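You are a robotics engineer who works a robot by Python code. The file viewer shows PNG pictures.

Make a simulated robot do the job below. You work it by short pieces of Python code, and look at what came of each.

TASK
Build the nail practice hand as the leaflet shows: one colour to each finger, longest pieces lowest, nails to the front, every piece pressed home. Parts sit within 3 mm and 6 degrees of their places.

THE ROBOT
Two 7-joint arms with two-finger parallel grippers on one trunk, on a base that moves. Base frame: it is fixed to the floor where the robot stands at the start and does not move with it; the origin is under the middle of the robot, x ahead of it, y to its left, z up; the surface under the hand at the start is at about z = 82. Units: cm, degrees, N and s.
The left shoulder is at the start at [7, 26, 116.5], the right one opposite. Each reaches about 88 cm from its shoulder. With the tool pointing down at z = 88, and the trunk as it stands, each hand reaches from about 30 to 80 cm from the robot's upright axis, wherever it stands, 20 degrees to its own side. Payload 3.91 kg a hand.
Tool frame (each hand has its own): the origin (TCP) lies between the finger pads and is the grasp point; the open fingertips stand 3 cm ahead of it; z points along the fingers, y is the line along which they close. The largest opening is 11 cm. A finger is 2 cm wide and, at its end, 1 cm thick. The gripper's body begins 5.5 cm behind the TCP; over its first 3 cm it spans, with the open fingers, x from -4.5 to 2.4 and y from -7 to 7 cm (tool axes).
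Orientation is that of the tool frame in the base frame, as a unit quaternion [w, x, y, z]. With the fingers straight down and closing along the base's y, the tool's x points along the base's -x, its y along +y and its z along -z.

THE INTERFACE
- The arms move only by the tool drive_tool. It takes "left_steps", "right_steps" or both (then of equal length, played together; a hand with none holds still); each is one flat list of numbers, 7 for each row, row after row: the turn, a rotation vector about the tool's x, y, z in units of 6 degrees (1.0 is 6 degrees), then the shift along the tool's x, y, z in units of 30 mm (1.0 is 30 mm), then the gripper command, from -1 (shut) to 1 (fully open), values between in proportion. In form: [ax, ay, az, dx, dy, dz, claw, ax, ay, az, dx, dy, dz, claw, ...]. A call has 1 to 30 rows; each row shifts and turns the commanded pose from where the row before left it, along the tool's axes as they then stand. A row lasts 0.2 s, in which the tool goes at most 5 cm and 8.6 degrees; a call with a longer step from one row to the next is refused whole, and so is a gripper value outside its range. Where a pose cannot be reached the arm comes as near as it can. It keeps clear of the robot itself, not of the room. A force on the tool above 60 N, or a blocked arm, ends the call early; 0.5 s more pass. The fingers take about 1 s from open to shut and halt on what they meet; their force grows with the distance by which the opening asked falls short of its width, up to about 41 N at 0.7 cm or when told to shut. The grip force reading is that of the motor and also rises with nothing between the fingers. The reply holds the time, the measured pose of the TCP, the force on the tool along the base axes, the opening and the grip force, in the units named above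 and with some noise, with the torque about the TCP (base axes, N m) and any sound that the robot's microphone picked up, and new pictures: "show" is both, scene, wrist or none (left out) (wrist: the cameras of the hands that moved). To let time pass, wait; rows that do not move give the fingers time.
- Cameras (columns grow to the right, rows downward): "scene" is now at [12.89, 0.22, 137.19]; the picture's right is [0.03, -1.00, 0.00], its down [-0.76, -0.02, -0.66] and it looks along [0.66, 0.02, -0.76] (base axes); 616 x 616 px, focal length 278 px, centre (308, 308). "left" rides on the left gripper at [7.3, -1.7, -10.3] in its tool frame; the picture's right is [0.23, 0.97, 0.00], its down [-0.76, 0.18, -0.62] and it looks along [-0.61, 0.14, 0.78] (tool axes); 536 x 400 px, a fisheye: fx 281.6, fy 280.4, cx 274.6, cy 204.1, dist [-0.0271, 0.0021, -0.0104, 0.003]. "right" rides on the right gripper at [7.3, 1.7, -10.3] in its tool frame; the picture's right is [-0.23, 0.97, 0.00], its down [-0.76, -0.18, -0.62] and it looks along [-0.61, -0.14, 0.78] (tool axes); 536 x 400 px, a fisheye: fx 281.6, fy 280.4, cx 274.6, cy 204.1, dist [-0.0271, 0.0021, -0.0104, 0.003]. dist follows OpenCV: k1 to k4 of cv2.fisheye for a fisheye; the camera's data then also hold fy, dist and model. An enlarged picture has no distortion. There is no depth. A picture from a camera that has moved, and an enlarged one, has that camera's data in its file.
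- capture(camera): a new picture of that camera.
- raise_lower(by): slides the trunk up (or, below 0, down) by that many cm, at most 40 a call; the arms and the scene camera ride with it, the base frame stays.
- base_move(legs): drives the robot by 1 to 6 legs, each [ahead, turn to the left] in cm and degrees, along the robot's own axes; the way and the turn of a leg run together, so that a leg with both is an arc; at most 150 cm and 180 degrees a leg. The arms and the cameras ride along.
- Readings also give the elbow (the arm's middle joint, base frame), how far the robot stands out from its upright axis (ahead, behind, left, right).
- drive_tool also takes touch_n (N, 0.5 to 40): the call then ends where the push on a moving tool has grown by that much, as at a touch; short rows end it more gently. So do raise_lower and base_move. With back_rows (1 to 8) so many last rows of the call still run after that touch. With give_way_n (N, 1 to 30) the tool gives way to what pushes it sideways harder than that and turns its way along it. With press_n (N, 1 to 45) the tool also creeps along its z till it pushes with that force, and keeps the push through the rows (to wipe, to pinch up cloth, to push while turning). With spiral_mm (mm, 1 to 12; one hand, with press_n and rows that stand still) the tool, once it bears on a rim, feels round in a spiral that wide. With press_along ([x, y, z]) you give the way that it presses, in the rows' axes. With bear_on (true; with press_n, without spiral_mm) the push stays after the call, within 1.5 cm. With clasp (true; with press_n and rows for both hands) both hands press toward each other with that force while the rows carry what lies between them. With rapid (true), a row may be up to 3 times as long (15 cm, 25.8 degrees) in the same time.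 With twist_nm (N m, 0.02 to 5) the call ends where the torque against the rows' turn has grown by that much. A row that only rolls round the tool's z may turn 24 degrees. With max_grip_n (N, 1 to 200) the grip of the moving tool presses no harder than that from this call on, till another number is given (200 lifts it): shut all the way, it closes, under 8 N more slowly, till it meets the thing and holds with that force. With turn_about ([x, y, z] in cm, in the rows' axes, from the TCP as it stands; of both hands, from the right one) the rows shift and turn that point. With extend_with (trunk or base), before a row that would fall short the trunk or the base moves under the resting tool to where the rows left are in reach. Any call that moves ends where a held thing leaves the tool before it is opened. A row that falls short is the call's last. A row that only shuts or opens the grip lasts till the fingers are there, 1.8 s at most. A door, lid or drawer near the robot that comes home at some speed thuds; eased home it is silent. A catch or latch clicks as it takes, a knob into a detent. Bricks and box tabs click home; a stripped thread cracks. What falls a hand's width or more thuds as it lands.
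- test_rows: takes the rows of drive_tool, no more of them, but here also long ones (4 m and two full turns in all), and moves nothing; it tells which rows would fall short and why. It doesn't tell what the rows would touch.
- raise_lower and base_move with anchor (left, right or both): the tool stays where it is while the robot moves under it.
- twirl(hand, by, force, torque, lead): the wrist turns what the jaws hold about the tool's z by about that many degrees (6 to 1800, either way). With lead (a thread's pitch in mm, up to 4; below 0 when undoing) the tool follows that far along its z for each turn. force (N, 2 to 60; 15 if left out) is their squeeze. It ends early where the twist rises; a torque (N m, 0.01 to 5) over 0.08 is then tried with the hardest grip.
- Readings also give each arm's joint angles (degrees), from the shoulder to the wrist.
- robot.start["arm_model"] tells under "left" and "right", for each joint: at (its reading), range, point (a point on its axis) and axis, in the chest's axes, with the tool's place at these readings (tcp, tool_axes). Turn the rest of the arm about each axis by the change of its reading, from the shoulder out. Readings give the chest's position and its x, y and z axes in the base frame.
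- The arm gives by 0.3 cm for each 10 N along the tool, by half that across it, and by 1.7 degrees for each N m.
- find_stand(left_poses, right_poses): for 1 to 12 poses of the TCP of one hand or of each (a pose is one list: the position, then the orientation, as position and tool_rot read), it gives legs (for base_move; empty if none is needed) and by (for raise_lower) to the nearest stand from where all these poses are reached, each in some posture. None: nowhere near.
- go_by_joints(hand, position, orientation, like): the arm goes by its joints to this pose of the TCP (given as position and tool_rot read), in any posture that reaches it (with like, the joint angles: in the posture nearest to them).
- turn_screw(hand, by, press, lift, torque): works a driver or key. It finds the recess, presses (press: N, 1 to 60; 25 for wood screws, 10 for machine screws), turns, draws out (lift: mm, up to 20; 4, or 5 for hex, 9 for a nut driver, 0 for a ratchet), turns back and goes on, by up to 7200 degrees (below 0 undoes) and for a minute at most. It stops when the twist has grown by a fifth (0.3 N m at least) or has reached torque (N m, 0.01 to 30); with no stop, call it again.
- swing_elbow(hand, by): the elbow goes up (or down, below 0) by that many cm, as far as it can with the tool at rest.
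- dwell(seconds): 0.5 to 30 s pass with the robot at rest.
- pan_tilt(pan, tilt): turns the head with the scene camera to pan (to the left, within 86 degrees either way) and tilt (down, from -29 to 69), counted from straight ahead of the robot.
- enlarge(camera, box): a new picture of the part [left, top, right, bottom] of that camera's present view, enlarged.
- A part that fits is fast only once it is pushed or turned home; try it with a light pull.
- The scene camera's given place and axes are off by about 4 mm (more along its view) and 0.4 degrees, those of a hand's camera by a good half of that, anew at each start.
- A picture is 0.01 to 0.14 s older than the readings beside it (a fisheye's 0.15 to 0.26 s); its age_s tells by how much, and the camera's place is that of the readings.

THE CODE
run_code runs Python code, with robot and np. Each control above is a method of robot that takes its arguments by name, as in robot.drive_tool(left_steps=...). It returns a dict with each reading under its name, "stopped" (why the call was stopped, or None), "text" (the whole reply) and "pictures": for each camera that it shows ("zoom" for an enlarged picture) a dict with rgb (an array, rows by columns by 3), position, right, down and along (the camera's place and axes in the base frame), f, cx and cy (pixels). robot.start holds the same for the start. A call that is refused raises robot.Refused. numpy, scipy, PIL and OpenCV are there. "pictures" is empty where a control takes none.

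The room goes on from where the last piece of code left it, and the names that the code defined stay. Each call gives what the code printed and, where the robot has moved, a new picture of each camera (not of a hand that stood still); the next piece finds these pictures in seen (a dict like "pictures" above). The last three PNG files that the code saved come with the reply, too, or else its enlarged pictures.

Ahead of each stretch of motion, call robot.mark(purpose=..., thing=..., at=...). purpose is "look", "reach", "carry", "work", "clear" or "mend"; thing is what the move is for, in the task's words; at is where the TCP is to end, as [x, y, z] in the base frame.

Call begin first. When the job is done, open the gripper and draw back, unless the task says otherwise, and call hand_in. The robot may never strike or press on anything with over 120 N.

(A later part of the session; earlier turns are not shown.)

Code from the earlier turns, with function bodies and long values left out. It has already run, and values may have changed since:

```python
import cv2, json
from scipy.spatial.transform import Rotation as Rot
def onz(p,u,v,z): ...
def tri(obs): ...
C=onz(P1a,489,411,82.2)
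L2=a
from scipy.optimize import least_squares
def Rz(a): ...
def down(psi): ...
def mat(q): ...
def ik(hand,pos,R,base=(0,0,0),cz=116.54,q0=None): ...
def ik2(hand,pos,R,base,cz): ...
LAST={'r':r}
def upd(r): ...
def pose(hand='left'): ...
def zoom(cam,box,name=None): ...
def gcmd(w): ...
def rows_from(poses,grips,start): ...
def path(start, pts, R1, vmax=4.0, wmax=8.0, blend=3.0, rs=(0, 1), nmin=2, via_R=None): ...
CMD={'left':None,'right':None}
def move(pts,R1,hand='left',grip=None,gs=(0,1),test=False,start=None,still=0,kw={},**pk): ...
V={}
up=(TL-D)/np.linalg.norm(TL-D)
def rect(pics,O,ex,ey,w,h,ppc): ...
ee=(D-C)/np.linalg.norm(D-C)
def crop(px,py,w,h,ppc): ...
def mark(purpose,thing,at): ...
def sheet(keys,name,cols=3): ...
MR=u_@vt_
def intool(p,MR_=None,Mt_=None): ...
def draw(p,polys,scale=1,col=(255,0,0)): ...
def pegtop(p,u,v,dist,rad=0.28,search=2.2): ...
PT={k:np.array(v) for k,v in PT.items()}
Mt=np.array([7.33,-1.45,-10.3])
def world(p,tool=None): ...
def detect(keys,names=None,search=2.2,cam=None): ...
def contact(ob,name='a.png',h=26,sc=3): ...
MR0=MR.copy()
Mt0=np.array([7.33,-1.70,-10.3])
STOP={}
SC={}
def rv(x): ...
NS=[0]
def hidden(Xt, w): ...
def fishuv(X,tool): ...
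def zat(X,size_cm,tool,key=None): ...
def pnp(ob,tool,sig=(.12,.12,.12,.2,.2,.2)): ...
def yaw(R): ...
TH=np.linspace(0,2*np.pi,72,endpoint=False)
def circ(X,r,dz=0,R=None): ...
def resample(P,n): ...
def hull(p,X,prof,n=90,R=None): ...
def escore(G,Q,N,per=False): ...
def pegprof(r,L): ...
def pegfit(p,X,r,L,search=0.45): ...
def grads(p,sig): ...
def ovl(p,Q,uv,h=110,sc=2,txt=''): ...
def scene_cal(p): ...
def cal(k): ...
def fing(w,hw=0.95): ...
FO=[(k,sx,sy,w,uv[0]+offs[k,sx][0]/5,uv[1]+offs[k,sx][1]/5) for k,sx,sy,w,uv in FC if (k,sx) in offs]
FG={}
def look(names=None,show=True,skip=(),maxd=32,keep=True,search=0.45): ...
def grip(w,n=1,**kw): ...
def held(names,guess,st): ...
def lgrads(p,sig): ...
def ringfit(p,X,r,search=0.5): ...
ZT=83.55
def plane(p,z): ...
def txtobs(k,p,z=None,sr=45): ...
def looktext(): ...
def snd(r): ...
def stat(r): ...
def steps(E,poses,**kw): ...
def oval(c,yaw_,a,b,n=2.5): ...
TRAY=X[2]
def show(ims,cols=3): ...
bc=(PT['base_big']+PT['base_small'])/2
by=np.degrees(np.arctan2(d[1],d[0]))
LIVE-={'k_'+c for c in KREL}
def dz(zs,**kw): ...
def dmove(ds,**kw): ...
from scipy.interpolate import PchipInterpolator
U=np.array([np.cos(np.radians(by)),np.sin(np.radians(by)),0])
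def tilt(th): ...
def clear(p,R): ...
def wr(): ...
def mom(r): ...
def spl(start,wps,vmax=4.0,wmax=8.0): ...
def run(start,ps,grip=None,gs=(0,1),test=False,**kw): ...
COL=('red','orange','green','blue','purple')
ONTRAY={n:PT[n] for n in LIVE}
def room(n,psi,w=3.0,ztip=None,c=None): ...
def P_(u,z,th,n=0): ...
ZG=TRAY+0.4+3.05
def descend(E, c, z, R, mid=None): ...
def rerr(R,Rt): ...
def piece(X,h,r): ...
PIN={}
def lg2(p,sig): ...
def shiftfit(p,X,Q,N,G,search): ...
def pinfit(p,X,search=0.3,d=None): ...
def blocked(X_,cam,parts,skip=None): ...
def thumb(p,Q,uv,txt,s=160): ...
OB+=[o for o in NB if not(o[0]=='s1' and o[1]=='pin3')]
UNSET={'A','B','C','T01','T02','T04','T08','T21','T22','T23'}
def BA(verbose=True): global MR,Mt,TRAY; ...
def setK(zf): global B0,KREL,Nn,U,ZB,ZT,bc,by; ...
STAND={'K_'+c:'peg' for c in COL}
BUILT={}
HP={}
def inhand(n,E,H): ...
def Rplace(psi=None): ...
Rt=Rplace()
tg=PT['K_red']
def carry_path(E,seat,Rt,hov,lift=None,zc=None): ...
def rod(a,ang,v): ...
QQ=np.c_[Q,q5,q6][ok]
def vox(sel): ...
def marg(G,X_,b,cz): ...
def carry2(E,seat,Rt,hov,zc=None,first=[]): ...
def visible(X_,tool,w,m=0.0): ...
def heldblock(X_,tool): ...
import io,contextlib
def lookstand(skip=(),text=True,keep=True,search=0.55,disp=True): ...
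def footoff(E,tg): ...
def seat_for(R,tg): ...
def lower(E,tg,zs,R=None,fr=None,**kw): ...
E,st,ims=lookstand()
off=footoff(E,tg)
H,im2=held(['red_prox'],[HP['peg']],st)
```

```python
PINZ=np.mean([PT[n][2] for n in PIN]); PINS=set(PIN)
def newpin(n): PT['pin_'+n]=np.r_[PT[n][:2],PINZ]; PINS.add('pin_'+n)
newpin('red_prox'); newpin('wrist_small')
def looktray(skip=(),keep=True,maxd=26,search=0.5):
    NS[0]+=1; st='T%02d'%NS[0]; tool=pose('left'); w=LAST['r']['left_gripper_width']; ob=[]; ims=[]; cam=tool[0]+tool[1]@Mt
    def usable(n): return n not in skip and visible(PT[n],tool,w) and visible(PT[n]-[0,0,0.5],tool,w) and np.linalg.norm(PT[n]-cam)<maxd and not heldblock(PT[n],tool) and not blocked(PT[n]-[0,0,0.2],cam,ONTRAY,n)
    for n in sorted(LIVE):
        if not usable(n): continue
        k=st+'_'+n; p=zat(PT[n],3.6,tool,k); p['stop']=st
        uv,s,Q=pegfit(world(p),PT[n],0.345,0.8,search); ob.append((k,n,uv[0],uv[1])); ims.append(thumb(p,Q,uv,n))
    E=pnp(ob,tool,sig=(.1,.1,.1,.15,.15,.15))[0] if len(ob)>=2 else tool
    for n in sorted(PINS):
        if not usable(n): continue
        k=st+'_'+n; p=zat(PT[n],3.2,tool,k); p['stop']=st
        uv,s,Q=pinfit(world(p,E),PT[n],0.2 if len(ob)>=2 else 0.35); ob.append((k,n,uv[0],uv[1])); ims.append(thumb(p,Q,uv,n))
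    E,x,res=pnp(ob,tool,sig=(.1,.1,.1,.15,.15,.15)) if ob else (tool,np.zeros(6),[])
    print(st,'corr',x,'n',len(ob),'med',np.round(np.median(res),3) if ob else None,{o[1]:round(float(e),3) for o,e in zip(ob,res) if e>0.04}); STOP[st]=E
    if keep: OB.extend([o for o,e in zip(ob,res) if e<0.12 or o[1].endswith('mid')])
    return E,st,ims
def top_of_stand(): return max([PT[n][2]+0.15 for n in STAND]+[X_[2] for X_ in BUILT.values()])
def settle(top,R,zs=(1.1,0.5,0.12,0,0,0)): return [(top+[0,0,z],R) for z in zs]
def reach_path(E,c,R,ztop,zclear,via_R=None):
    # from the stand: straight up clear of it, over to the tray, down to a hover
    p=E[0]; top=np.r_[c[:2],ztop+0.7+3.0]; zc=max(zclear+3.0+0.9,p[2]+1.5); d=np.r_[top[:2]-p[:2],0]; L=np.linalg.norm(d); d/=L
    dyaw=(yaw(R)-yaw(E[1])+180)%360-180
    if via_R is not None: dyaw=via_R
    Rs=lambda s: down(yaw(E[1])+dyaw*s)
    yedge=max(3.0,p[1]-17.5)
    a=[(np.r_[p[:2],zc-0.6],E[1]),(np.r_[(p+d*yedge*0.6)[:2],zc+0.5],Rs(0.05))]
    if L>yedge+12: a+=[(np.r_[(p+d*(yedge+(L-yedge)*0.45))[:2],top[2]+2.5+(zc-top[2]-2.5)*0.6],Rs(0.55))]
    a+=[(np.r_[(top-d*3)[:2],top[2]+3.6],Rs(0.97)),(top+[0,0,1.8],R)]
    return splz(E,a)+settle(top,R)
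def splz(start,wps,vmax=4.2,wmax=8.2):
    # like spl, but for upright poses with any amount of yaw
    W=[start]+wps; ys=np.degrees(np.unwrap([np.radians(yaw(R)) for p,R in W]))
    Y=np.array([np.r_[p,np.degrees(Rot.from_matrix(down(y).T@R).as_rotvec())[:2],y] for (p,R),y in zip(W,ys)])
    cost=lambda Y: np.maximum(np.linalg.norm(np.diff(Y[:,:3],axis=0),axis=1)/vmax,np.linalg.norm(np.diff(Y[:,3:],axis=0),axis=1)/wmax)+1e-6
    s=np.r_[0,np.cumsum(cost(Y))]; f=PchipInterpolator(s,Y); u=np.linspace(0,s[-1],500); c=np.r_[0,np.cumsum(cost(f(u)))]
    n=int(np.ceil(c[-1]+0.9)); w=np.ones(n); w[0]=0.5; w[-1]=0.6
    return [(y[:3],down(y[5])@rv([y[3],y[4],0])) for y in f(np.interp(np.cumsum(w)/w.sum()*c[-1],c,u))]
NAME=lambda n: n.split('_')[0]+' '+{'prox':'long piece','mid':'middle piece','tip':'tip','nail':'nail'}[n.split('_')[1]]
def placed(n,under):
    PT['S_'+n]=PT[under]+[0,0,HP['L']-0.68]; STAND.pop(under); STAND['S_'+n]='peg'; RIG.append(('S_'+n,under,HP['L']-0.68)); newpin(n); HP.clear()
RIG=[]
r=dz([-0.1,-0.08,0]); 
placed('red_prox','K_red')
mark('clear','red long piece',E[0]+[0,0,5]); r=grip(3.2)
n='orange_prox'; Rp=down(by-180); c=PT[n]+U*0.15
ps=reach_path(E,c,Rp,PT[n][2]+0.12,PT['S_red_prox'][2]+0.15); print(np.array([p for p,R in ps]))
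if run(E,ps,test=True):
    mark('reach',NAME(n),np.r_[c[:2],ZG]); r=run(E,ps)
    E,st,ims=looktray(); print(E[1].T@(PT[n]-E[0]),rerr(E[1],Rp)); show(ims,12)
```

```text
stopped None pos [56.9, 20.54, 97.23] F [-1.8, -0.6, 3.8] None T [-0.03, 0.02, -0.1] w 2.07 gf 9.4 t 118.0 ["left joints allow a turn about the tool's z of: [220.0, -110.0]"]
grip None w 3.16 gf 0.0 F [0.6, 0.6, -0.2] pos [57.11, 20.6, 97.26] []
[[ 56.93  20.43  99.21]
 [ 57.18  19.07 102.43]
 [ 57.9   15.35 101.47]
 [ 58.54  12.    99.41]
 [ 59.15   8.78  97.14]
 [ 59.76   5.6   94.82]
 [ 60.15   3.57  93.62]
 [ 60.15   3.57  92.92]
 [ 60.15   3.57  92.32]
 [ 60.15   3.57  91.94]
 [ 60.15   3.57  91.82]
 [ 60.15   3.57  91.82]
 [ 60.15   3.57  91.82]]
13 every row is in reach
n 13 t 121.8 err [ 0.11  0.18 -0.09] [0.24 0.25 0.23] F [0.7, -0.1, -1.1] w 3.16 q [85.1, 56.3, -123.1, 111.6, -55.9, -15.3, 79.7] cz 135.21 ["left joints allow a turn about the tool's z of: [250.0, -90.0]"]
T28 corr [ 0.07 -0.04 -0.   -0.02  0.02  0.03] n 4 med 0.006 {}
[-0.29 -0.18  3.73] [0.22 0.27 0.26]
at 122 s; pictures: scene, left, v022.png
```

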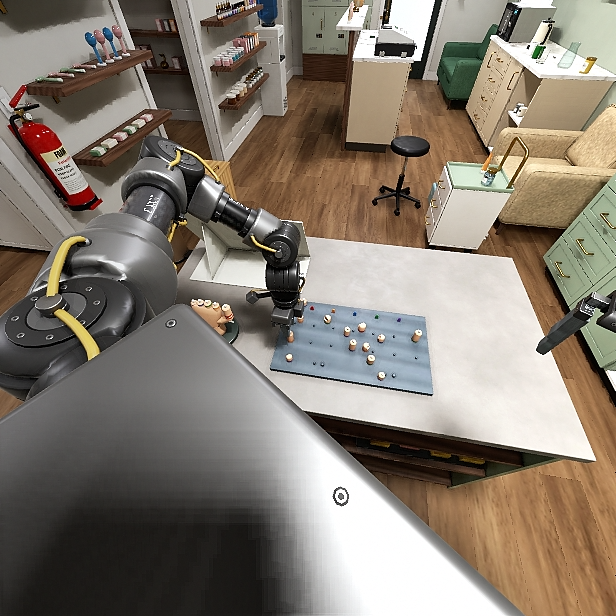

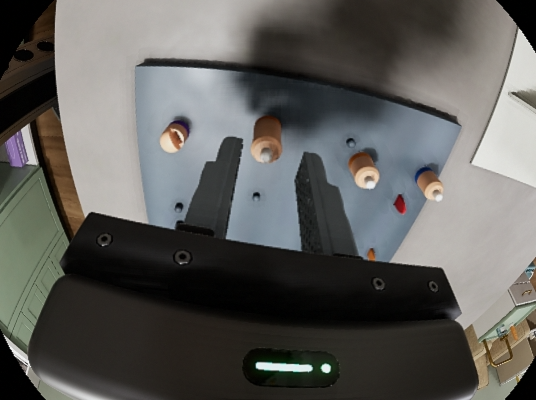

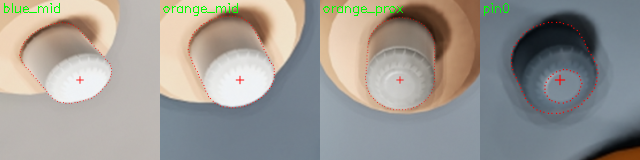

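```python
def snapshots(st):
    tool=STOP[st]; w=LAST['r']['left_gripper_width']; cam=tool[0]+tool[1]@Mt
    for n,X_ in ONTRAY.items():
        if ('tip' in n or 'nail' in n):
            C_=X_-[0,0,0.9]
            if visible(C_,tool,w) and np.linalg.norm(C_-cam)<24 and not blocked(C_,cam,ONTRAY,n) and not heldblock(C_,tool): zat(C_,4.2,tool,st+'_'+n)['stop']=st
snapshots(st)
GP=np.array([(x,y,z) for x in(-1.1,1.1) for y in(-1,1) for z in(3,)],float)
def gripper_pts(w):
    f=[(x,s*(w/2+t),z) for x in(-1.1,0,1.1) for s in(-1,1) for t,z in((0,3),(1,3),(0,1),(1.8,1),(0,-1),(2,-1),(0,-3),(2.2,-3))]
    b=[(x,y,-5.5) for x in np.linspace(-2.4,2.4,5) for y in np.linspace(-7,7,11)]+[(x,y,-7) for x in(-4.6,-3.5) for y in(-2,0,2)]
    c=[(x,y,z) for x,z in((5,-10.5),(7,-9.5),(9,-8.6),(10.6,-11),(3,-9)) for y in(-4,-1.5,0.8)]
    big=[(x,y,-10) for x in(-3,3) for y in(-7,7)]+[(6.5*np.cos(a),6.5*np.sin(a),z) for a in TH[::6] for z in(-19,-26)]
    return np.array(f+b+c+big,float)
LN=np.cross(ee,up); LN*=np.sign(LN[0])
def clearance(ps,w,skip=(),start=None):
    pts=gripper_pts(w)
    if HP: pts=np.vstack([pts]+[circ(HP['foot'],HP.get('r',1.0))[::6]])
    cyl={m:(X_[:2],X_[2]+0.15,0.65 if 'nail' in m else 1.05) for m,X_ in ONTRAY.items()}
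    for m in STAND: cyl[m]=(PT[m][:2],PT[m][2]-0.68,0.85 if 'purple' in m else 1.05 if 'red' in m else 0.97); cyl[m+'^']=(PT[m][:2],PT[m][2]+0.12,0.35)
    for m,X_ in BUILT.items(): cyl[m]=(X_[:2],X_[2],0.85 if 'purple' in m else 1.05 if 'red' in m else 0.97)
    worst=(99,None,None); W=([start] if start else [])+list(ps)
    for i in range(len(W)-1):
        for s in(0.25,0.5,0.75,1):
            P=(pts@W[i][1].T+W[i][0])*(1-s)+(pts@W[i+1][1].T+W[i+1][0])*s
            for m,(c_,zt,r_) in cyl.items():
                if m.rstrip('^') in skip: continue
                a=np.linalg.norm(P[:,:2]-c_,axis=1)-r_; b=P[:,2]-zt; d=np.where((a<0)&(b<0),np.maximum(a,b),np.hypot(np.maximum(a,0),np.maximum(b,0))).min()
                if d<worst[0]: worst=(round(float(d),2),m,i)
            q=P-C; a=q@ee; b=q@up; d=np.sqrt(np.maximum(-a,0)**2+np.maximum(b-30.8,0)**2+(q@LN)**2).min()-1.2
            if d<worst[0]: worst=(round(float(d),2),'leaflet',i)
    return worst
def pick(n,E,Rp,gain=0.75,xo=0.15,zg=None):
    zg=zg or TRAY+0.4+3.02; c=PT[n]+Rp[:,0]*xo; c2=E[0]+(c-E[0])*gain
    ps=descend(E,c2,zg,Rp); print('clear',clearance(ps,LAST['r']['left_gripper_width'],start=E))
    r=run(E,ps); r=grip(0,max_grip_n=8); LIVE.discard(n)
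    E,st,ims=looktray(); snapshots(st); g=E[1].T@(PT[n]-E[0]); H,im2=held([n],[g*[1,0,1]],st); print('was',g,'held',H[n],rerr(E[1],Rp))
    inhand(n,E,H[n]); HP['r']=r['left_gripper_width']/2+0.02; del ONTRAY[n]
    return E,ims+[cv2.resize(im2[0],(160,160))]
E,ims=pick(n,E,Rp); show(ims,12)
Rt=Rplace(); tg=PT['K_orange']; seat=seat_for(Rt,tg)
def carry3(E,seat,Rt,hov,uoff=0.0,zclear=None):
    p=E[0]; top=seat+[0,0,hov]+U*uoff; d=np.r_[top[:2]-p[:2],0]; L=np.linalg.norm(d); d/=L
    zc=max(top[2]+2.6,(zclear or 0)+HP['foot'][2]+1.1); zl=max(X_[2] for X_ in ONTRAY.values())+HP['foot'][2]+1.0 if ONTRAY else p[2]+4
    y0=yaw(E[1]); dy=HP.get('dyaw',(yaw(Rt)-y0+180)%360-180); Rs=lambda s: down(y0+dy*s)
    back=max(5,(top[:2]-bc[:2])@U[:2]+9)
    a=[(p+[0,0,1.6],E[1]),(np.r_[p[:2],zl]+d*0.5,E[1] if abs(dy)<10 else Rs(0.02))]
    if L>back+14: a+=[(np.r_[(p+d*(L-back)*0.5)[:2],zl+(zc-zl)*0.7],Rs(0.55))]
    a+=[(np.r_[top[:2],zc]-d*back,Rs(0.98) if abs(dy)>10 else Rt)]
    if zc>top[2]+3.5: a+=[(np.r_[top[:2],zc-0.3]-d*0.8,Rt),(np.r_[top[:2],zc-2],Rt)]
    a+=[(np.r_[top[:2],top[2]+1.8],Rt)]
    return splz(E,a)+settle(top,Rt)
ps=carry3(E,seat,Rt,1.5,0.2,top_of_stand()); print(np.array([p for p,R in ps])); print(clearance(ps,2.0,start=E)); run(E,ps,test=True)
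```

```text
clear (0.37, 'orange_prox', 0)
n 5 t 123.2 err [0.11 0.   0.03] [ 0.01 -0.32  0.23] F [-0.4, 0.2, -0.5] w 3.16 q [77.7, 53.7, -123.0, 105.2, -49.4, -17.7, 75.4] cz 135.21 ["left joints allow a turn about the tool's z of: [250.0, -100.0]"]
grip None w 1.86 gf 6.8 F [-0.2, -0.2, -0.6] pos [60.19, 3.67, 86.72] []
T29 corr [ 0.   -0.1  -0.   -0.02  0.03 -0.01] n 3 med 0.005 {}
was [-0.15 -0.04 -1.28] held [-0.14  0.01 -1.28] [-0.01 -0.29  0.23]
[[ 60.19   3.58  88.63]
 [ 60.12   4.02  92.44]
 [ 59.86   5.5   95.93]
 [ 59.43   7.95  98.84]
 [ 58.94  10.81 101.34]
 [ 58.4   13.9  103.54]
 [ 57.78  17.44 104.75]
 [ 57.13  21.21 104.53]
 [ 56.75  23.4  103.95]
 [ 56.75  23.4  103.25]
 [ 56.75  23.4  102.65]
 [ 56.75  23.4  102.27]
 [ 56.75  23.4  102.15]
 [ 56.75  23.4  102.15]
 [ 56.75  23.4  102.15]]
(0.81, 'K_green^', 14)
15 every row is in reach
at 125 s; pictures: scene, left, v023.png
```

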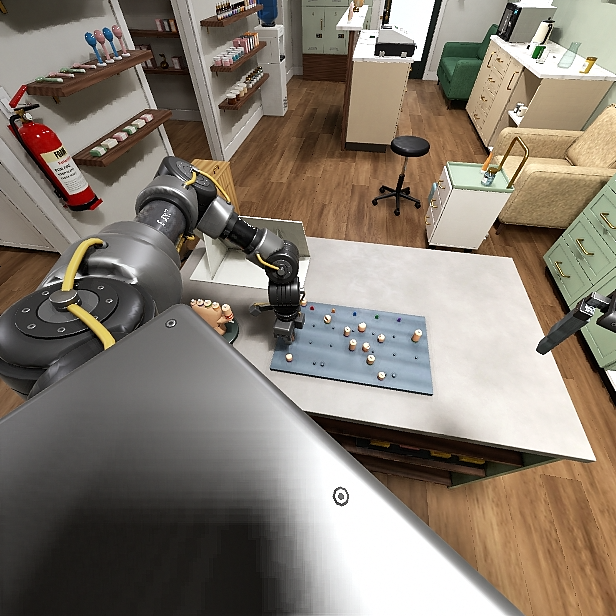

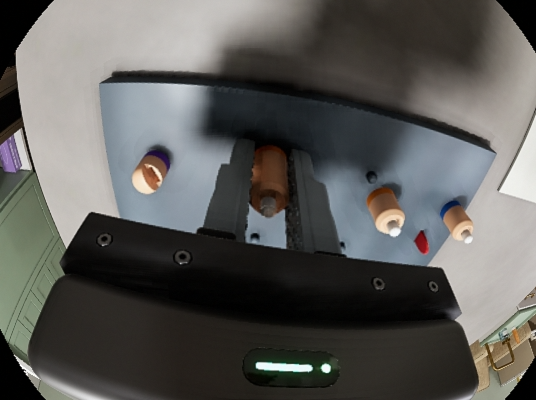

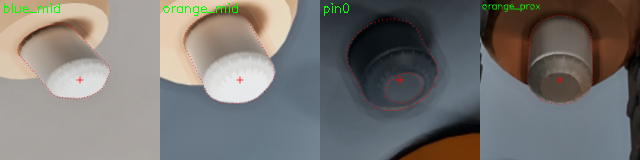

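```python
def hover_and_align(n,E,ps,tg,Rt,**lk):
    mark('carry',NAME(n),seat_for(Rt,tg)); r=run(E,ps)
    if r['stopped'] or 'out of reach' in r['text']: return None
    E,st,ims=lookstand(**lk); H,im2=held([n],[HP['peg']],st); off=footoff(E,tg); print('off',off,rerr(E[1],Rt),'slip',H[n]-HP['peg'])
    show(ims+im2,6)
    return E
def align(E,tg,Rt,gain=0.8,**lk):
    k=1-gain; h=footoff(E,tg)[2]
    r=lower(E,tg,[1.05+(h-1.05)*0.6,1.05+(h-1.05)*0.15,1.05,1.05,1.05],Rt,fr=[k+0.3*gain,k,k,k,k])
    E,st,ims=lookstand(**lk); off=footoff(E,tg); print('off',off,rerr(E[1],Rt)); return E
def insert(n,E,tg,**lk):
    mark('work',NAME(n)+' pressed home',seat_for(E[1],tg))
    r=lower(E,tg,[0.9,0.75,0.6,0.42,0.25,0.12,0.02,-0.06,-0.06,-0.06],touch_n=5)
    E,st,ims=lookstand(**lk); off=footoff(E,tg); print('off',off); return E,r
E=hover_and_align(n,E,ps,tg,Rt)
E=align(E,tg,Rt)
if np.hypot(*footoff(E,tg)[:2])<0.16: E,r=insert(n,E,tg)
```

```text
n 15 t 127.9 err [ 0.08 -0.02 -0.08] [-0.14  0.16 -0.33] F [-0.5, 0.3, 0.0] w 1.86 q [105.4, 94.6, -119.2, 119.1, -78.4, -7.6, 51.6] cz 135.44 ["left joints allow a turn about the tool's z of: [220.0, -120.0]"]
T30 corr [-0.02 -0.08  0.03 -0.17 -0.11 -0.03] {'K_green': 0.003, 'K_blue': 0.003, 'K_purple': 0.011, 'txtN': 0.002, 'txtT': 0.006, 'txtR': 0.01}
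off [0.04 0.09 1.45] [-0.3   0.05 -0.37] slip [-0. -0.  0.]
stopped None pos [56.81, 23.32, 101.74] F [0.0, -0.3, -0.3] [-0.05, 0.27, -0.35] T [0.03, -0.01, -0.02] w 1.86 gf 6.2 t 129.0 ["left joints allow a turn about the tool's z of: [220.0, -120.0]"]
T31 corr [-0.06 -0.04 -0.03 -0.3  -0.11 -0.05] {'K_green': 0.005, 'K_blue': 0.004, 'K_purple': 0.014, 'txtN': 0.005, 'txtT': 0.009, 'txtR': 0.012}
off [-0.02  0.09  1.07] [0.21 0.23 0.11]
stopped stopped in row 6 (left hand): the force on the tool changed by as much as was asked; the commanded pose now lies on the row's line, as far along as the tool got pos [56.88, 23.22, 101.23] F [-0.9, 0.5, -0.1] None T [0.03, -0.01, 0.03] w 1.86 gf 6.6 t 130.8 ["left joints allow a turn about the tool's z of: [220.0, -120.0]", 'heard: pop', "stopped in row 6 (left hand): the force on the tool changed by as much as was asked; the commanded pose now lies on the row's line, as far along as the tool got"]
T32 corr [-0.03 -0.06 -0.06 -0.3  -0.3  -0.06] {'K_green': 0.012, 'K_blue': 0.012, 'K_purple': 0.007, 'txtN': 0.009, 'txtT': 0.012, 'txtR': 0.021}
off [ 0.09 -0.03  0.53]
at 131 s; pictures: scene, left, v024.png
```

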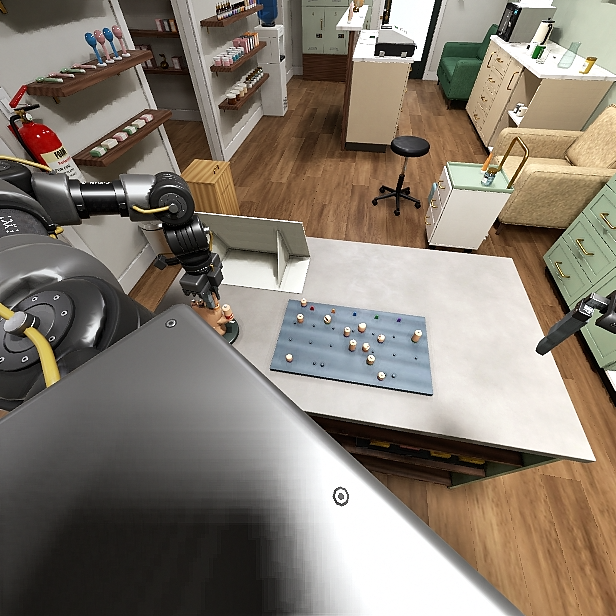

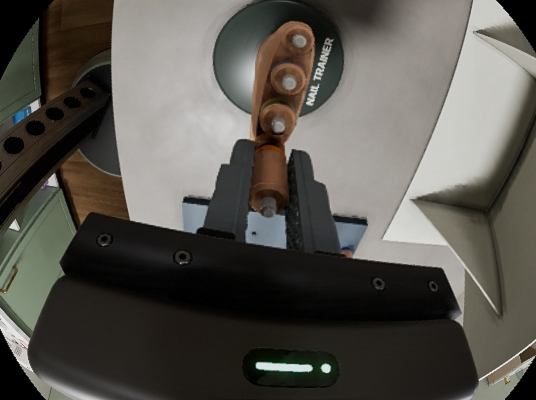

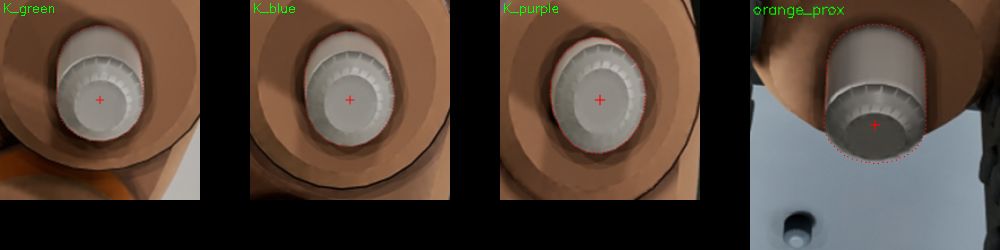

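```python
print([k for k in V if k.startswith('T32')])
r=lower(E,tg,[0.5,0.4,0.3,0.2,0.1,0.02,0.02,0.02],fr=[0.4,0.3,0.3,0.3,0.3,0.3,0.3,0.3],touch_n=3)
E,st,ims=lookstand(keep=False); print('off',footoff(E,tg)); H,im2=held([n],[HP['peg']],st); print(H[n]-HP['peg'])
show([zoom('scene',[185,285,245,345])['rgb']])
```

```text
['T32_K_green', 'T32_K_blue', 'T32_K_purple', 'T32_text']
stopped None pos [56.83, 23.27, 100.68] F [0.6, 0.3, -0.4] [0.56, -0.07, -0.1] T [-0.01, -0.02, 0.0] w 1.86 gf 6.9 t 132.5 ["left joints allow a turn about the tool's z of: [220.0, -120.0]"]
T33 corr [-0.04 -0.11  0.   -0.35  0.01 -0.12] {'K_green': 0.013, 'K_blue': 0.006, 'K_purple': 0.021, 'txtN': 0.006, 'txtT': 0.009, 'txtR': 0.012}
off [ 0.02 -0.03  0.03]
[-0. -0.  0.]
at 133 s; pictures: scene, left, v025.png
```

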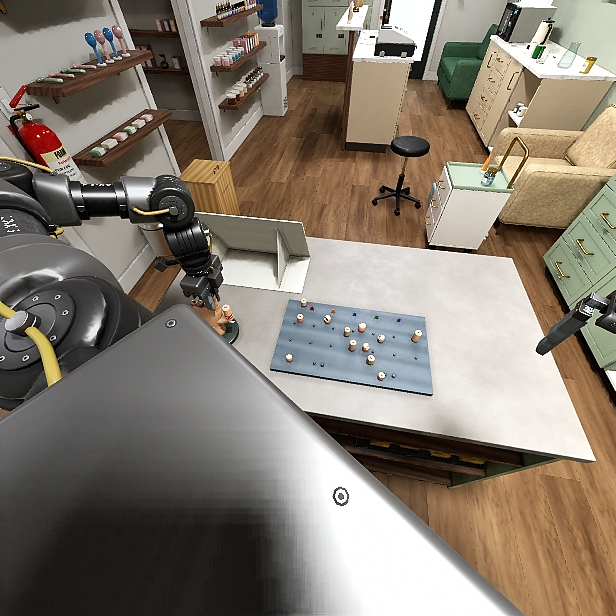

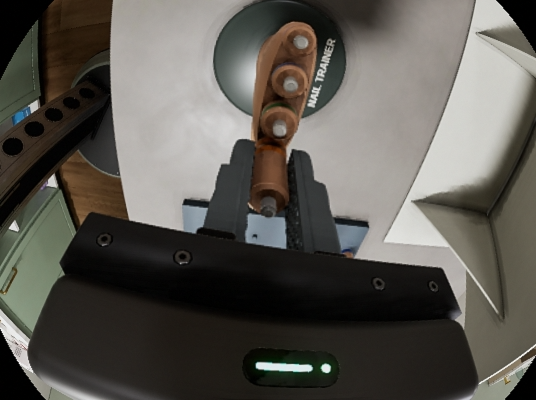

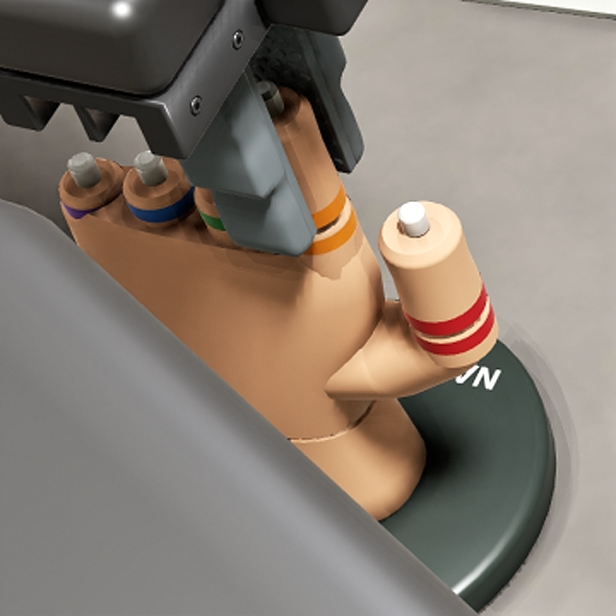

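```python
for i in range(5):
    r=dz([-0.07,0,0])
    if 'heard' in r['text'] or r['left_mean force'][2]>7: break
E,st,ims=lookstand(keep=False); print('off',footoff(E,tg)); H,im2=held([n],[HP['peg']],st); print(H[n]-HP['peg'])
show([zoom('scene',[185,285,245,345])['rgb']])
```

```text
stopped None pos [56.68, 23.28, 100.51] F [-0.3, 0.2, -0.1] [0.3, 0.62, 0.09] T [0.0, 0.0, -0.04] w 1.86 gf 6.5 t 133.2 ["left joints allow a turn about the tool's z of: [220.0, -120.0]"]
stopped None pos [56.72, 23.28, 100.49] F [1.3, -0.9, -0.4] [0.34, -0.06, -0.19] T [-0.02, -0.01, -0.01] w 1.86 gf 6.1 t 133.9 ["left joints allow a turn about the tool's z of: [220.0, -120.0]"]
stopped None pos [56.81, 23.23, 100.47] F [0.3, -0.3, 3.8] [0.7, -0.27, 2.77] T [-0.07, -0.03, 0.01] w 1.86 gf 6.4 t 134.6 ["left joints allow a turn about the tool's z of: [220.0, -120.0]", 'heard: snap']
T34 corr [-0.04 -0.06  0.03 -0.36 -0.05 -0.09] {'K_green': 0.007, 'K_blue': 0.01, 'K_purple': 0.023, 'txtN': 0.009, 'txtT': 0.01, 'txtR': 0.01}
off [ 0.01 -0.04 -0.15]
[ 0.   -0.01  0.  ]
at 135 s; pictures: scene, v026.png
```

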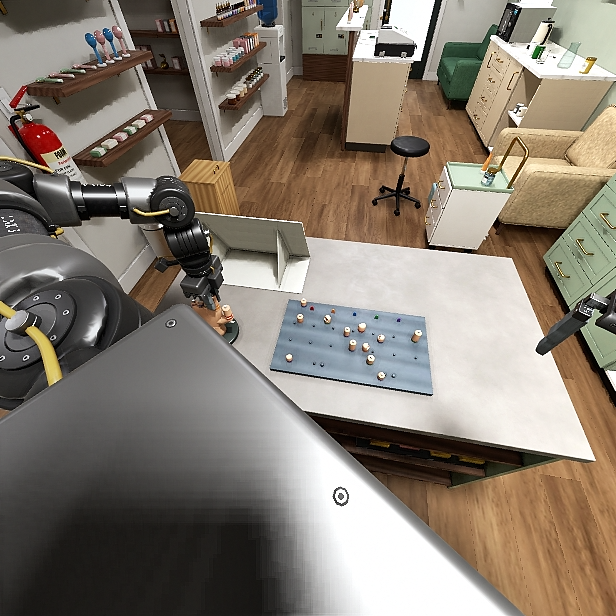

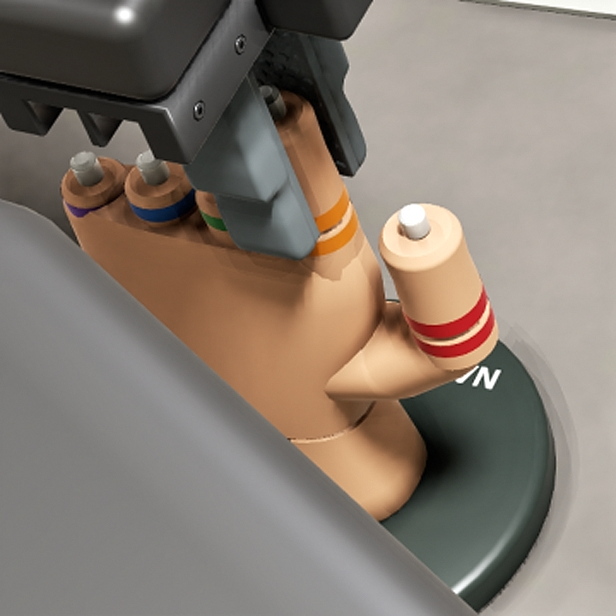

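```python
OB=[o for o in OB if not o[0].startswith('T32')]
def BA(verbose=True):
    global MR,Mt,TRAY,PINZ
    stops=sorted({V[o[0]]['stop'] for o in OB if 'tool' in V[o[0]]}); names=sorted({o[1] for o in OB}|{'K_'+c for c in COL}|{a for a,b,L in RIG})
    tool={V[k]['stop']:V[k]['tool'] for k in V if 'stop' in V[k]}
    s0=V['s1']; S0=np.stack([s0['right'],s0['down'],s0['along']],1)
    oi=np.array([names.index(o[1]) for o in OB]); ci=np.array([stops.index(V[o[0]]['stop']) if 'tool' in V[o[0]] else len(stops) for o in OB])
    def dr(k,u,v):
        d=np.array([(u+.5-V[k]['cx'])/V[k]['f'],(v+.5-V[k]['cy'])/V[k]['f'],1]); return d/np.linalg.norm(d)
    dirs=np.array([dr(o[0],o[2],o[3]) for o in OB]); fd=np.array([dr(o[0],o[4],o[5]) for o in FO]); fa=np.array([o[1:4] for o in FO])
    P0=np.array([PT[n] for n in names]); ns=len(stops); t0=np.array([tool[s][0] for s in stops]); R0=np.array([tool[s][1] for s in stops])
    sg=np.array([[.22]*3+[.25]*3 if s in UNSET else [.09]*3+[.15]*3 for s in stops]); pins=np.array([n.startswith('pin') for n in names])
    iK=[names.index('K_'+c) for c in COL]; ik_=[names.index('k_'+c) for c in COL]; ib=[names.index('base_big'),names.index('base_small')]
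    ra=[names.index(a) for a,b,L in RIG]; rb=[names.index(b) for a,b,L in RIG]; rL=np.array([[0,0,L] for a,b,L in RIG])
    def unpack(x):
        mt=Mt0+x[:3]; mr=rv(x[3:6])@MR0; st=x[16:16+6*ns].reshape(-1,6); t=t0+st[:,:3]; R=rv(st[:,3:])@R0
        cp=np.vstack([t+R@mt,s0['position']+x[6:9]]); cR=np.concatenate([R@mr,[rv(x[9:12])@S0]])
        return mt,mr,st,t,R,cp,cR,P0+x[16+6*ns:].reshape(-1,3)
    def f(x,raw=False):
        mt,mr,st,t,R,cp,cR,P=unpack(x); d=P[oi]-cp[ci]
        e=np.cross(np.einsum('nij,ni->nj',cR[ci],d),dirs)
        fr=np.cross((np.c_[fa[:,0]*(0.95+x[12]),fa[:,1]*(fa[:,2]/2+0.07+x[13]),np.full(len(fa),3+x[14])]-mt)@mr,fd).ravel()
        if raw: return e,fr
        e=e/(0.008+0.0003*np.linalg.norm(d,axis=1,keepdims=True)); e=e/(1+(np.linalg.norm(e,axis=1,keepdims=True)/2.5)**2)**0.3
        rg=(P[iK]-P[iK].mean(0))-(P[ik_]-P[ik_].mean(0))@Rz(-4.3+x[15]).T
        return np.r_[e.ravel(),fr/0.008,rg.ravel()/0.008,x[15]/0.4,(P[iK[1:]].mean(0)-P[ib].mean(0))[:2]/0.04,((P[ra]-P[rb]-rL)/[.01,.01,.1]).ravel(),(P[pins,2]-P[pins,2].mean())/0.01,x[:3]/0.25,x[3:6]/0.25,x[6:9]/0.5,x[9:12]/0.5,x[12]/0.08,x[13]/0.08,x[14]/0.05,(st/sg).ravel(),x[16+6*ns:]/2.0]
    nx=16+6*ns+3*len(names); s=least_squares(f,np.zeros(nx),method='lm',max_nfev=25*nx)
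    Mt,MR,st,t,R,cp,cR,P=unpack(s.x); e,fr=f(s.x,True)
    for n_,X_ in zip(names,P): PT[n_]=X_
    for i,k in enumerate(stops): STOP[k]=(t[i],R[i])
    SC['c']=(cp[-1],cR[-1]); FG.update(hw=0.95+s.x[12],dy=0.07+s.x[13],tip=3+s.x[14]); PINZ=P[pins,2].mean()
    TRAY=tri([(cal('m6'),486.5,285),(cal('l5'),483,121.5),(cal('s2'),545.5,136)])[0][2]
    if verbose:
        sd=np.sqrt(np.diag(np.linalg.inv(s.jac.T@s.jac)))
        print('Mt',Mt,'sd',sd[:3],'rot',s.x[3:6],{k:round(float(v),3) for k,v in FG.items()},'TRAY',round(TRAY,2),'pin z',round(PINZ,2),'Kyaw',round(s.x[15],2))
        if verbose>1:
            for k,a in zip(stops,st): print('stop',k,a)
        en=np.linalg.norm(e,axis=1); print('cost',round(s.cost,1),'n',len(OB),'rms',round(np.sqrt((en**2).mean()),4),[(OB[i][0],OB[i][1],round(float(en[i]),3)) for i in np.argsort(-en)[:6]])
placed(n,'K_orange')
BA(2); print([PT['K_'+c] for c in COL])
E,st,ims=lookstand(keep=False)
def leave_and_reach(prev,n,E,Rp,w=3.2,c=None,ztop=None,via_R=None,go=True):
    c=(PT[n] if c is None else c)+Rp[:,0]*0.15; ztop=ztop or PT[n][2]+0.12
    ps=reach_path(E,c,Rp,ztop,top_of_stand(),via_R); cl=clearance(ps,w,start=E); print('clear',cl,clearance(ps[2:],w))
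    if not run(E,ps,test=True) or cl[0]<0.2 or not go: return None
    mark('clear',NAME(prev),E[0]+[0,0,5]); r=grip(w)
    mark('reach',NAME(n),np.r_[c[:2],ZG]); r=run(E,ps)
    if r['stopped'] or 'out of reach' in r['text']: return None
    E,st,ims=looktray(); snapshots(st); print('part in tool',E[1].T@(np.r_[c[:2]-Rp[:2,0]*0.15,ztop]-E[0]),rerr(E[1],Rp)); show(ims,12) if ims else None
    return E
Rp=down(by-180); E2=leave_and_reach('orange_prox','green_prox',E,Rp)
```

```text
Mt [  7.56  -1.55 -10.53] sd [0.03 0.02 0.06] rot [-0.06 -0.04 -0.25] {'hw': 0.968, 'dy': 0.112, 'tip': 3.014} TRAY 83.29 pin z 83.82 Kyaw -0.05
stop A [-0.1  -0.   -0.09  0.04  0.06 -0.1 ]
stop B [ 0.09  0.09  0.02  0.16 -0.07  0.24]
stop C [ 0.43  0.52  0.38  0.27 -0.18 -0.12]
stop T01 [ 0.09  0.03  0.29 -0.08 -0.07  0.15]
stop T02 [-0.01 -0.06 -0.09 -0.11  0.02 -0.02]
stop T03 [-0.13 -0.02 -0.04  0.02  0.04 -0.04]
stop T04 [-0.02  0.13 -0.18  0.03  0.09  0.09]
stop T08 [ 0.06 -0.07 -0.09  0.17  0.04  0.06]
stop T09 [-0.02  0.08  0.1   0.06 -0.14  0.09]
stop T21 [ 0.16 -0.14 -0.05  0.27  0.05  0.1 ]
stop T22 [ 0.   -0.04 -0.13 -0.01 -0.02 -0.03]
stop T23 [-0.09  0.03  0.14  0.04 -0.07 -0.12]
stop T24 [-0.02  0.   -0.09 -0.04 -0.03 -0.06]
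stop T25 [ 0.06 -0.13  0.06 -0.02  0.01 -0.06]
stop T26 [ 0.03  0.05  0.01 -0.12 -0.09 -0.05]
stop T27 [ 0.05 -0.05 -0.04 -0.1   0.07 -0.01]
stop T28 [ 0.05  0.02 -0.01  0.01  0.01  0.04]
stop T29 [-0.01 -0.04 -0.02 -0.02  0.04  0.  ]
stop T30 [-0.04 -0.01  0.03  0.06 -0.04  0.02]
stop T31 [-0.07  0.03 -0.03 -0.08 -0.04  0.01]
cost 42.4 n 174 rms 0.01 [('l5', 'purple_prox', 0.042), ('s1', 'blue_mid', 0.041), ('l2', 'pin0', 0.041), ('l2', 'wrist_big', 0.036), ('l2', 'wrist_small', 0.034), ('l2', 'pin3', 0.031)]
[array([56.96, 20.15, 94.41]), array([56.76, 23.12, 97.89]), array([56.64, 25.36, 98.28]), array([56.51, 27.66, 97.88]), array([56.38, 29.86, 97.18])]
T35 corr [-0.06  0.01  0.08 -0.14  0.05 -0.02] {'K_green': 0.013, 'K_blue': 0.01, 'K_purple': 0.01, 'S_orange_prox': 0.014, 'txtN': 0.006, 'txtT': 0.005, 'txtR': 0.007}
clear (0.59, 'S_orange_prox', 1) (0.78, 'green_prox', 19)
23 left hand would fall short: row 10, 11, 12, 13, 14, 15, 16, 17, 18, 19, 20 (row 10: joint 1, 2 at its end (1 is at the shoulder); short by 3.4 cm and 0.0 degrees; another posture of the arm reaches the last pose; with extend_with the robot looks for a place from which the rows are in reach)
at 135 s; pictures: scene, 361_zoom.png, 362_zoom.png, 363_zoom.png
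```

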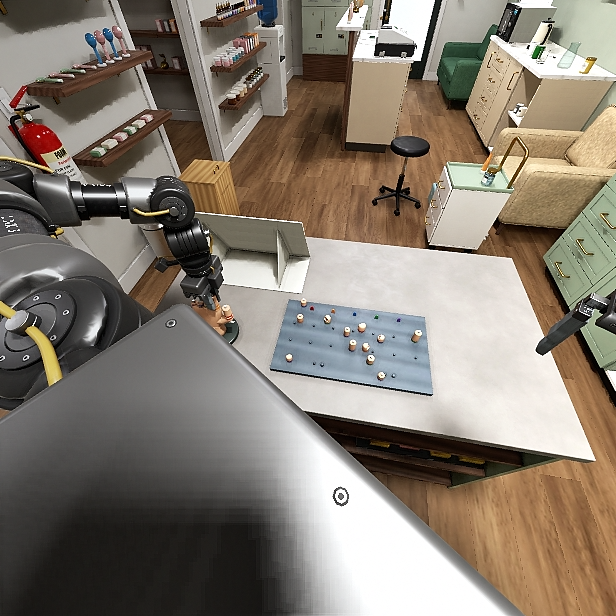

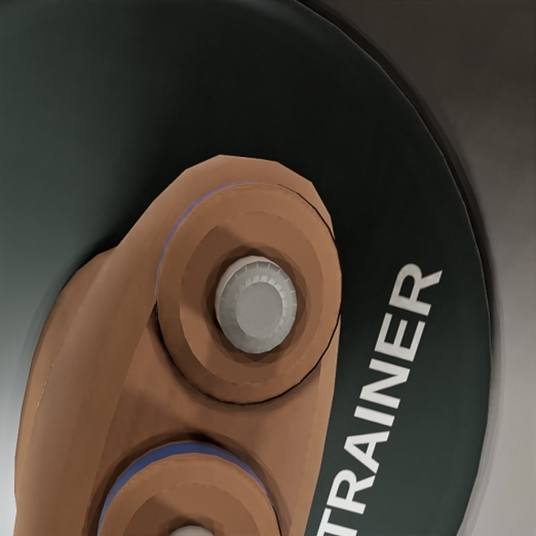

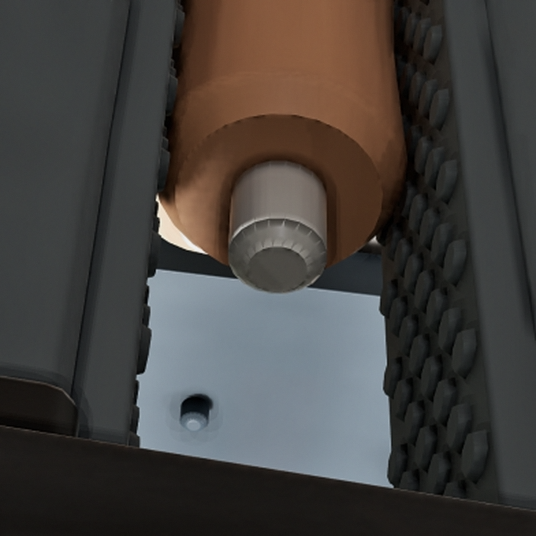

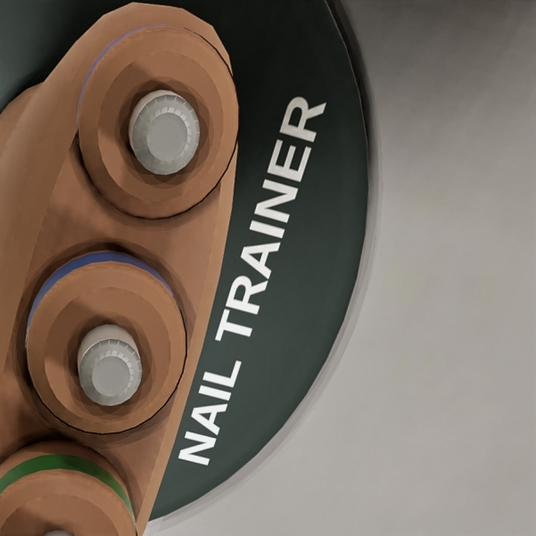

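```python
G84=vox(QQ[:,1]<83)
def kp(c,z): return np.r_[PT['K_'+c][:2],z]
steps_={'prox':(np.array([[71.2,-32.6,86.8],[71.2,-32.6,92],[62.6,-15,87]]),np.array([kp('green',101),kp('green',107),kp('purple',100),kp('purple',107.5)])),
'mid':(np.array([[74.2,3.7,86.8],[56,-24.4,86.8],[56,-24.4,92]]),np.array([kp('green',105),kp('green',110),kp('purple',103),kp('purple',110)])),
'tip':(np.array([[68,-23,86.8],[70,-16.5,86.8],[53.7,1.5,86.8],[53.7,1.5,94]]),np.array([kp('red',100),kp('red',108),kp('green',111.5),kp('purple',105),kp('purple',112)])),
'nail':(np.array([[76.8,-27.3,86.8],[75.9,-20.3,86.8],[73.2,0.5,86.8]]),np.array([kp('red',104),kp('red',110),kp('green',113),kp('purple',108),kp('purple',113)]))}
res=[]; czs=np.arange(122,143.1,1.5)
for bx in np.arange(4,14,1.):
  for by_ in np.arange(-38,-8,2.):
    if bx*0.99+by_*0.137>8.6: continue
    for h in np.arange(-22,11,3.):
      row=[]
      for k,(a,b) in steps_.items():
        sc=[min(marg(G84,a,(bx,by_,h),cz).min(),marg(G84,b,(bx,by_,h),cz).min()) for cz in czs]; row.append((max(sc),czs[int(np.argmax(sc))]))
      res.append((min(x[0] for x in row),bx,by_,h,row))
res.sort(key=lambda x:-x[0])
for x in res[:12]: print(np.round(x[:4],1),np.round(x[4],1).tolist())
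for h in(-15,-10,-5,0):
    print('in place',h,[(k,[(cz,round(float(marg(G84,a,(7.8,-15.7,h),cz).min())),round(float(marg(G84,b,(7.8,-15.7,h),cz).min()))) for cz in(128,134,140)]) for k,(a,b) in steps_.items()])
```

```text
[  8.4  13.  -38.   -4. ] [[19.8, 143.0], [14.9, 143.0], [13.1, 143.0], [8.4, 141.5]]
[  7.9  13.  -38.   -1. ] [[16.6, 141.5], [16.5, 143.0], [15.2, 143.0], [7.9, 138.5]]
[  6.9  13.  -36.   -4. ] [[17.3, 141.5], [15.2, 143.0], [12.4, 143.0], [6.9, 141.5]]
[  6.8  12.  -38.   -1. ] [[15.8, 140.0], [13.3, 140.0], [15.3, 143.0], [6.8, 137.0]]
[  6.8  13.  -38.    2. ] [[14.0, 138.5], [14.7, 141.5], [15.7, 143.0], [6.8, 135.5]]
[  6.6  10.  -38.   -7. ] [[19.8, 143.0], [15.2, 143.0], [12.8, 143.0], [6.6, 140.0]]
[  6.4  11.  -38.   -4. ] [[17.8, 141.5], [14.5, 141.5], [14.1, 143.0], [6.4, 138.5]]
[  6.2  13.  -34.   -4. ] [[15.7, 141.5], [15.0, 143.0], [12.3, 143.0], [6.2, 140.0]]
[  6.2  11.  -38.   -7. ] [[19.1, 143.0], [13.5, 143.0], [10.5, 143.0], [6.2, 141.5]]
[  6.  13. -36.  -1.] [[15.7, 140.0], [16.6, 143.0], [14.4, 143.0], [6.0, 137.0]]
[  5.7  12.  -36.   -1. ] [[13.9, 138.5], [15.3, 141.5], [14.5, 143.0], [5.7, 137.0]]
[  5.6  13.  -38.    5. ] [[11.9, 134.0], [14.2, 138.5], [16.7, 143.0], [5.6, 132.5]]
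in place -15 [('prox', [(128, -1, -1), (134, -1, 2), (140, -1, 6)]), ('mid', [(128, 23, -1), (134, 23, 0), (140, 22, 4)]), ('tip', [(128, 18, -1), (134, 22, -1), (140, 16, 2)]), ('nail', [(128, -1, -1), (134, -1, -1), (140, -1, 2)])]
in place -10 [('prox', [(128, -1, 3), (134, -1, 9), (140, -1, 16)]), ('mid', [(128, 19, 2), (134, 19, 6), (140, 17, 13)]), ('tip', [(128, 16, 1), (134, 13, 5), (140, 3, 11)]), ('nail', [(128, -1, 0), (134, -1, 4), (140, -1, 10)])]
in place -5 [('prox', [(128, -1, 8), (134, -1, 13), (140, -1, 17)]), ('mid', [(128, 13, 7), (134, 12, 11), (140, 12, 16)]), ('tip', [(128, 6, 6), (134, 0, 9), (140, -1, 15)]), ('nail', [(128, -1, 5), (134, -1, 9), (140, -1, 13)])]
in place 0 [('prox', [(128, -1, 12), (134, -1, 16), (140, -1, 19)]), ('mid', [(128, 7, 10), (134, 6, 14), (140, -1, 18)]), ('tip', [(128, -1, 10), (134, -1, 13), (140, -1, 16)]), ('nail', [(128, -1, 10), (134, -1, 13), (140, -1, 16)])]
at 135 s; pictures: none, as the robot has not moved
```

```python
res=[]; czs=np.arange(134,143.1,1.5)
for bx in np.arange(8,16,1.):
  for by_ in np.arange(-50,-32,2.):
    if bx*0.99+by_*0.137>8.0: continue
    for h in np.arange(-13,11,2.):
      row=[]
      for k,(a,b) in steps_.items():
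        sc=[min(marg(G84,a,(bx,by_,h),cz).min(),marg(G84,b,(bx,by_,h),cz).min()) for cz in czs]; row.append((max(sc),czs[int(np.argmax(sc))]))
      res.append((min(x[0] for x in row),bx,by_,h,row))
res.sort(key=lambda x:-x[0])
for x in res[:10]: print(np.round(x[:4],1),np.round(x[4],1).tolist())
for b in [(13,-38,-3),(13,-40,-3),(13,-42,-3)]:
  for cz in(138,141):
    print(b,cz,[(marg(G84,a_,b,cz).round().tolist(),marg(G84,b_,b,cz).round().tolist()) for k,(a_,b_) in steps_.items()])
# front rim of the mobile base, from the first left picture
for z in(20,30,40): print(z,[np.round(np.linalg.norm(onz(L2,u,v,z)[:2]),1) for u,v in[(362,5),(385,85),(420,135),(480,170)]])
```

```text
[ 13.4  14.  -44.   -1. ] [[20.2, 143.0], [15.3, 141.5], [15.3, 143.0], [13.4, 143.0]]
[ 13.3  14.  -46.   -1. ] [[20.1, 143.0], [13.3, 140.0], [15.0, 143.0], [13.3, 143.0]]
[ 13.1  13.  -46.   -3. ] [[19.8, 143.0], [13.1, 140.0], [15.1, 143.0], [13.1, 143.0]]
[ 12.9  14.  -48.   -3. ] [[20.1, 143.0], [12.9, 140.0], [14.7, 143.0], [12.9, 143.0]]
[ 12.9  13.  -44.   -3. ] [[20.4, 143.0], [14.8, 141.5], [14.5, 143.0], [12.9, 143.0]]
[ 12.4  14.  -46.    1. ] [[19.9, 143.0], [12.4, 138.5], [15.5, 143.0], [12.4, 141.5]]
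[ 12.4  14.  -48.   -1. ] [[17.4, 143.0], [12.4, 140.0], [13.7, 143.0], [12.5, 143.0]]
[ 12.4  13.  -48.   -5. ] [[19.1, 143.0], [12.4, 141.5], [13.9, 143.0], [12.4, 143.0]]
[ 12.3  12.  -46.   -5. ] [[20.3, 143.0], [12.3, 140.0], [14.3, 143.0], [12.3, 143.0]]
[ 12.2  14.  -46.   -3. ] [[19.9, 143.0], [14.3, 141.5], [14.3, 143.0], [12.2, 143.0]]
(13, -38, -3) 138 [([23.0, 24.0, 29.0], [22.0, 13.0, 23.0, 13.0]), ([30.0, 27.0, 25.0], [15.0, 8.0, 19.0, 11.0]), ([28.0, 29.0, 34.0, 27.0], [23.0, 12.0, 6.0, 16.0, 8.0]), ([18.0, 28.0, 31.0], [17.0, 9.0, 4.0, 13.0, 6.0])]
(13, -38, -3) 141 [([21.0, 23.0, 31.0], [25.0, 17.0, 27.0, 17.0]), ([29.0, 28.0, 25.0], [20.0, 13.0, 23.0, 13.0]), ([29.0, 31.0, 36.0, 30.0], [27.0, 16.0, 10.0, 20.0, 12.0]), ([9.0, 28.0, 31.0], [21.0, 13.0, 8.0, 16.0, 11.0])]
(13, -40, -3) 138 [([25.0, 25.0, 29.0], [22.0, 13.0, 23.0, 14.0]), ([30.0, 27.0, 25.0], [16.0, 9.0, 19.0, 10.0]), ([28.0, 30.0, 34.0, 28.0], [23.0, 12.0, 7.0, 16.0, 7.0]), ([21.0, 28.0, 31.0], [17.0, 9.0, 6.0, 13.0, 5.0])]
(13, -40, -3) 141 [([23.0, 25.0, 31.0], [26.0, 18.0, 28.0, 17.0]), ([28.0, 28.0, 25.0], [21.0, 13.0, 23.0, 14.0]), ([30.0, 31.0, 37.0, 31.0], [27.0, 16.0, 11.0, 20.0, 11.0]), ([10.0, 28.0, 32.0], [21.0, 13.0, 9.0, 16.0, 10.0])]
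(13, -42, -3) 138 [([26.0, 25.0, 30.0], [22.0, 13.0, 24.0, 14.0]), ([29.0, 28.0, 25.0], [16.0, 11.0, 19.0, 10.0]), ([29.0, 30.0, 35.0, 28.0], [23.0, 12.0, 9.0, 17.0, 8.0]), ([24.0, 28.0, 31.0], [17.0, 9.0, 7.0, 13.0, 7.0])]
(13, -42, -3) 141 [([26.0, 27.0, 31.0], [26.0, 18.0, 27.0, 17.0]), ([24.0, 28.0, 26.0], [21.0, 13.0, 24.0, 14.0]), ([30.0, 31.0, 38.0, 31.0], [26.0, 16.0, 12.0, 21.0, 11.0]), ([18.0, 29.0, 32.0], [21.0, 13.0, 11.0, 17.0, 10.0])]
20 [np.float64(26.8), np.float64(28.1), np.float64(26.7), np.float64(22.8)]
30 [np.float64(24.2), np.float64(26.8), np.float64(26.8), np.float64(25.1)]
40 [np.float64(23.2), np.float64(26.7), np.float64(27.8), np.float64(27.8)]
at 135 s; pictures: none, as the robot has not moved
```

```python
mark('clear','orange long piece',E[0]+[0,0,7]); r=grip(3.2)
r=upd(robot.raise_lower(by=7.0)); stat(r); print(r['chest position'],r['trunk travel left (down, up)'])
if not r['stopped'] and r['left_position'][2]>106.5:
    x0,y0,h0=r['robot x, y, heading']; dx,dy=13.2-x0,-43-y0; a=np.degrees(np.arctan2(dy,dx))
    robot.mark(purpose='reach',thing='green long piece, from a stand that faces the work')
    r=upd(robot.base_move(legs=[[0,round(a-h0,1)],[round(float(np.hypot(dx,dy)),1),0],[0,round(-2.5-a,1)]])); print(r['text']); CMD['left']=None
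```

```text
grip None w 3.27 gf 0.0 F [-0.8, -0.1, 1.2] pos [56.82, 23.3, 100.31] []
stopped None pos [56.71, 23.18, 107.34] F [0.2, -0.5, -0.4] None T [0.01, 0.0, -0.02] w 3.27 gf 0.1 t 136.6 []
[7.89, -15.52, 142.48] [-93.4, 0.6]
clock: 144.6
left_position: [44.55, 12.17, 107.27]
left_tool_rot: [-0.003, 0.536, 0.844, 0.0]
left_ft_force: [-0.5, 0.3, 0.0]
left_wrist_torque: [0.0, 0.0, 0.01]
left_gripper_width: 3.27
left_gripper_force: 0.1
left_joint angles: [102.3, 93.3, -121.0, 118.0, -74.0, -9.3, 51.8]
left_elbow: [24.23, 21.2, 140.95]
right_position: [57.02, -55.59, 134.01]
right_tool_rot: [0.0, 0.025, 1.0, 0.0]
right_ft_force: [0.4, 0.5, -0.2]
right_wrist_torque: [0.03, 0.0, 0.01]
right_gripper_width: 11.02
right_gripper_force: 0.1
right_joint angles: [131.3, 16.4, -110.8, 115.2, -65.3, 32.2, -171.4]
right_elbow: [47.09, -77.94, 166.06]
trunk travel left (down, up): [-93.5, 0.5]
robot x, y, heading: [13.41, -42.14, -2.7]
stands out: [49.0, 28.4, 70.8, 40.7]
chest position: [13.41, -41.97, 142.38]
chest axes: [[0.9987, -0.0508, 0.0], [0.0508, 0.9987, -0.0006], [0.0, 0.0006, 1.0]]
head pan, tilt: [42.0, 52.0]
at 145 s; pictures: scene, right, left
```

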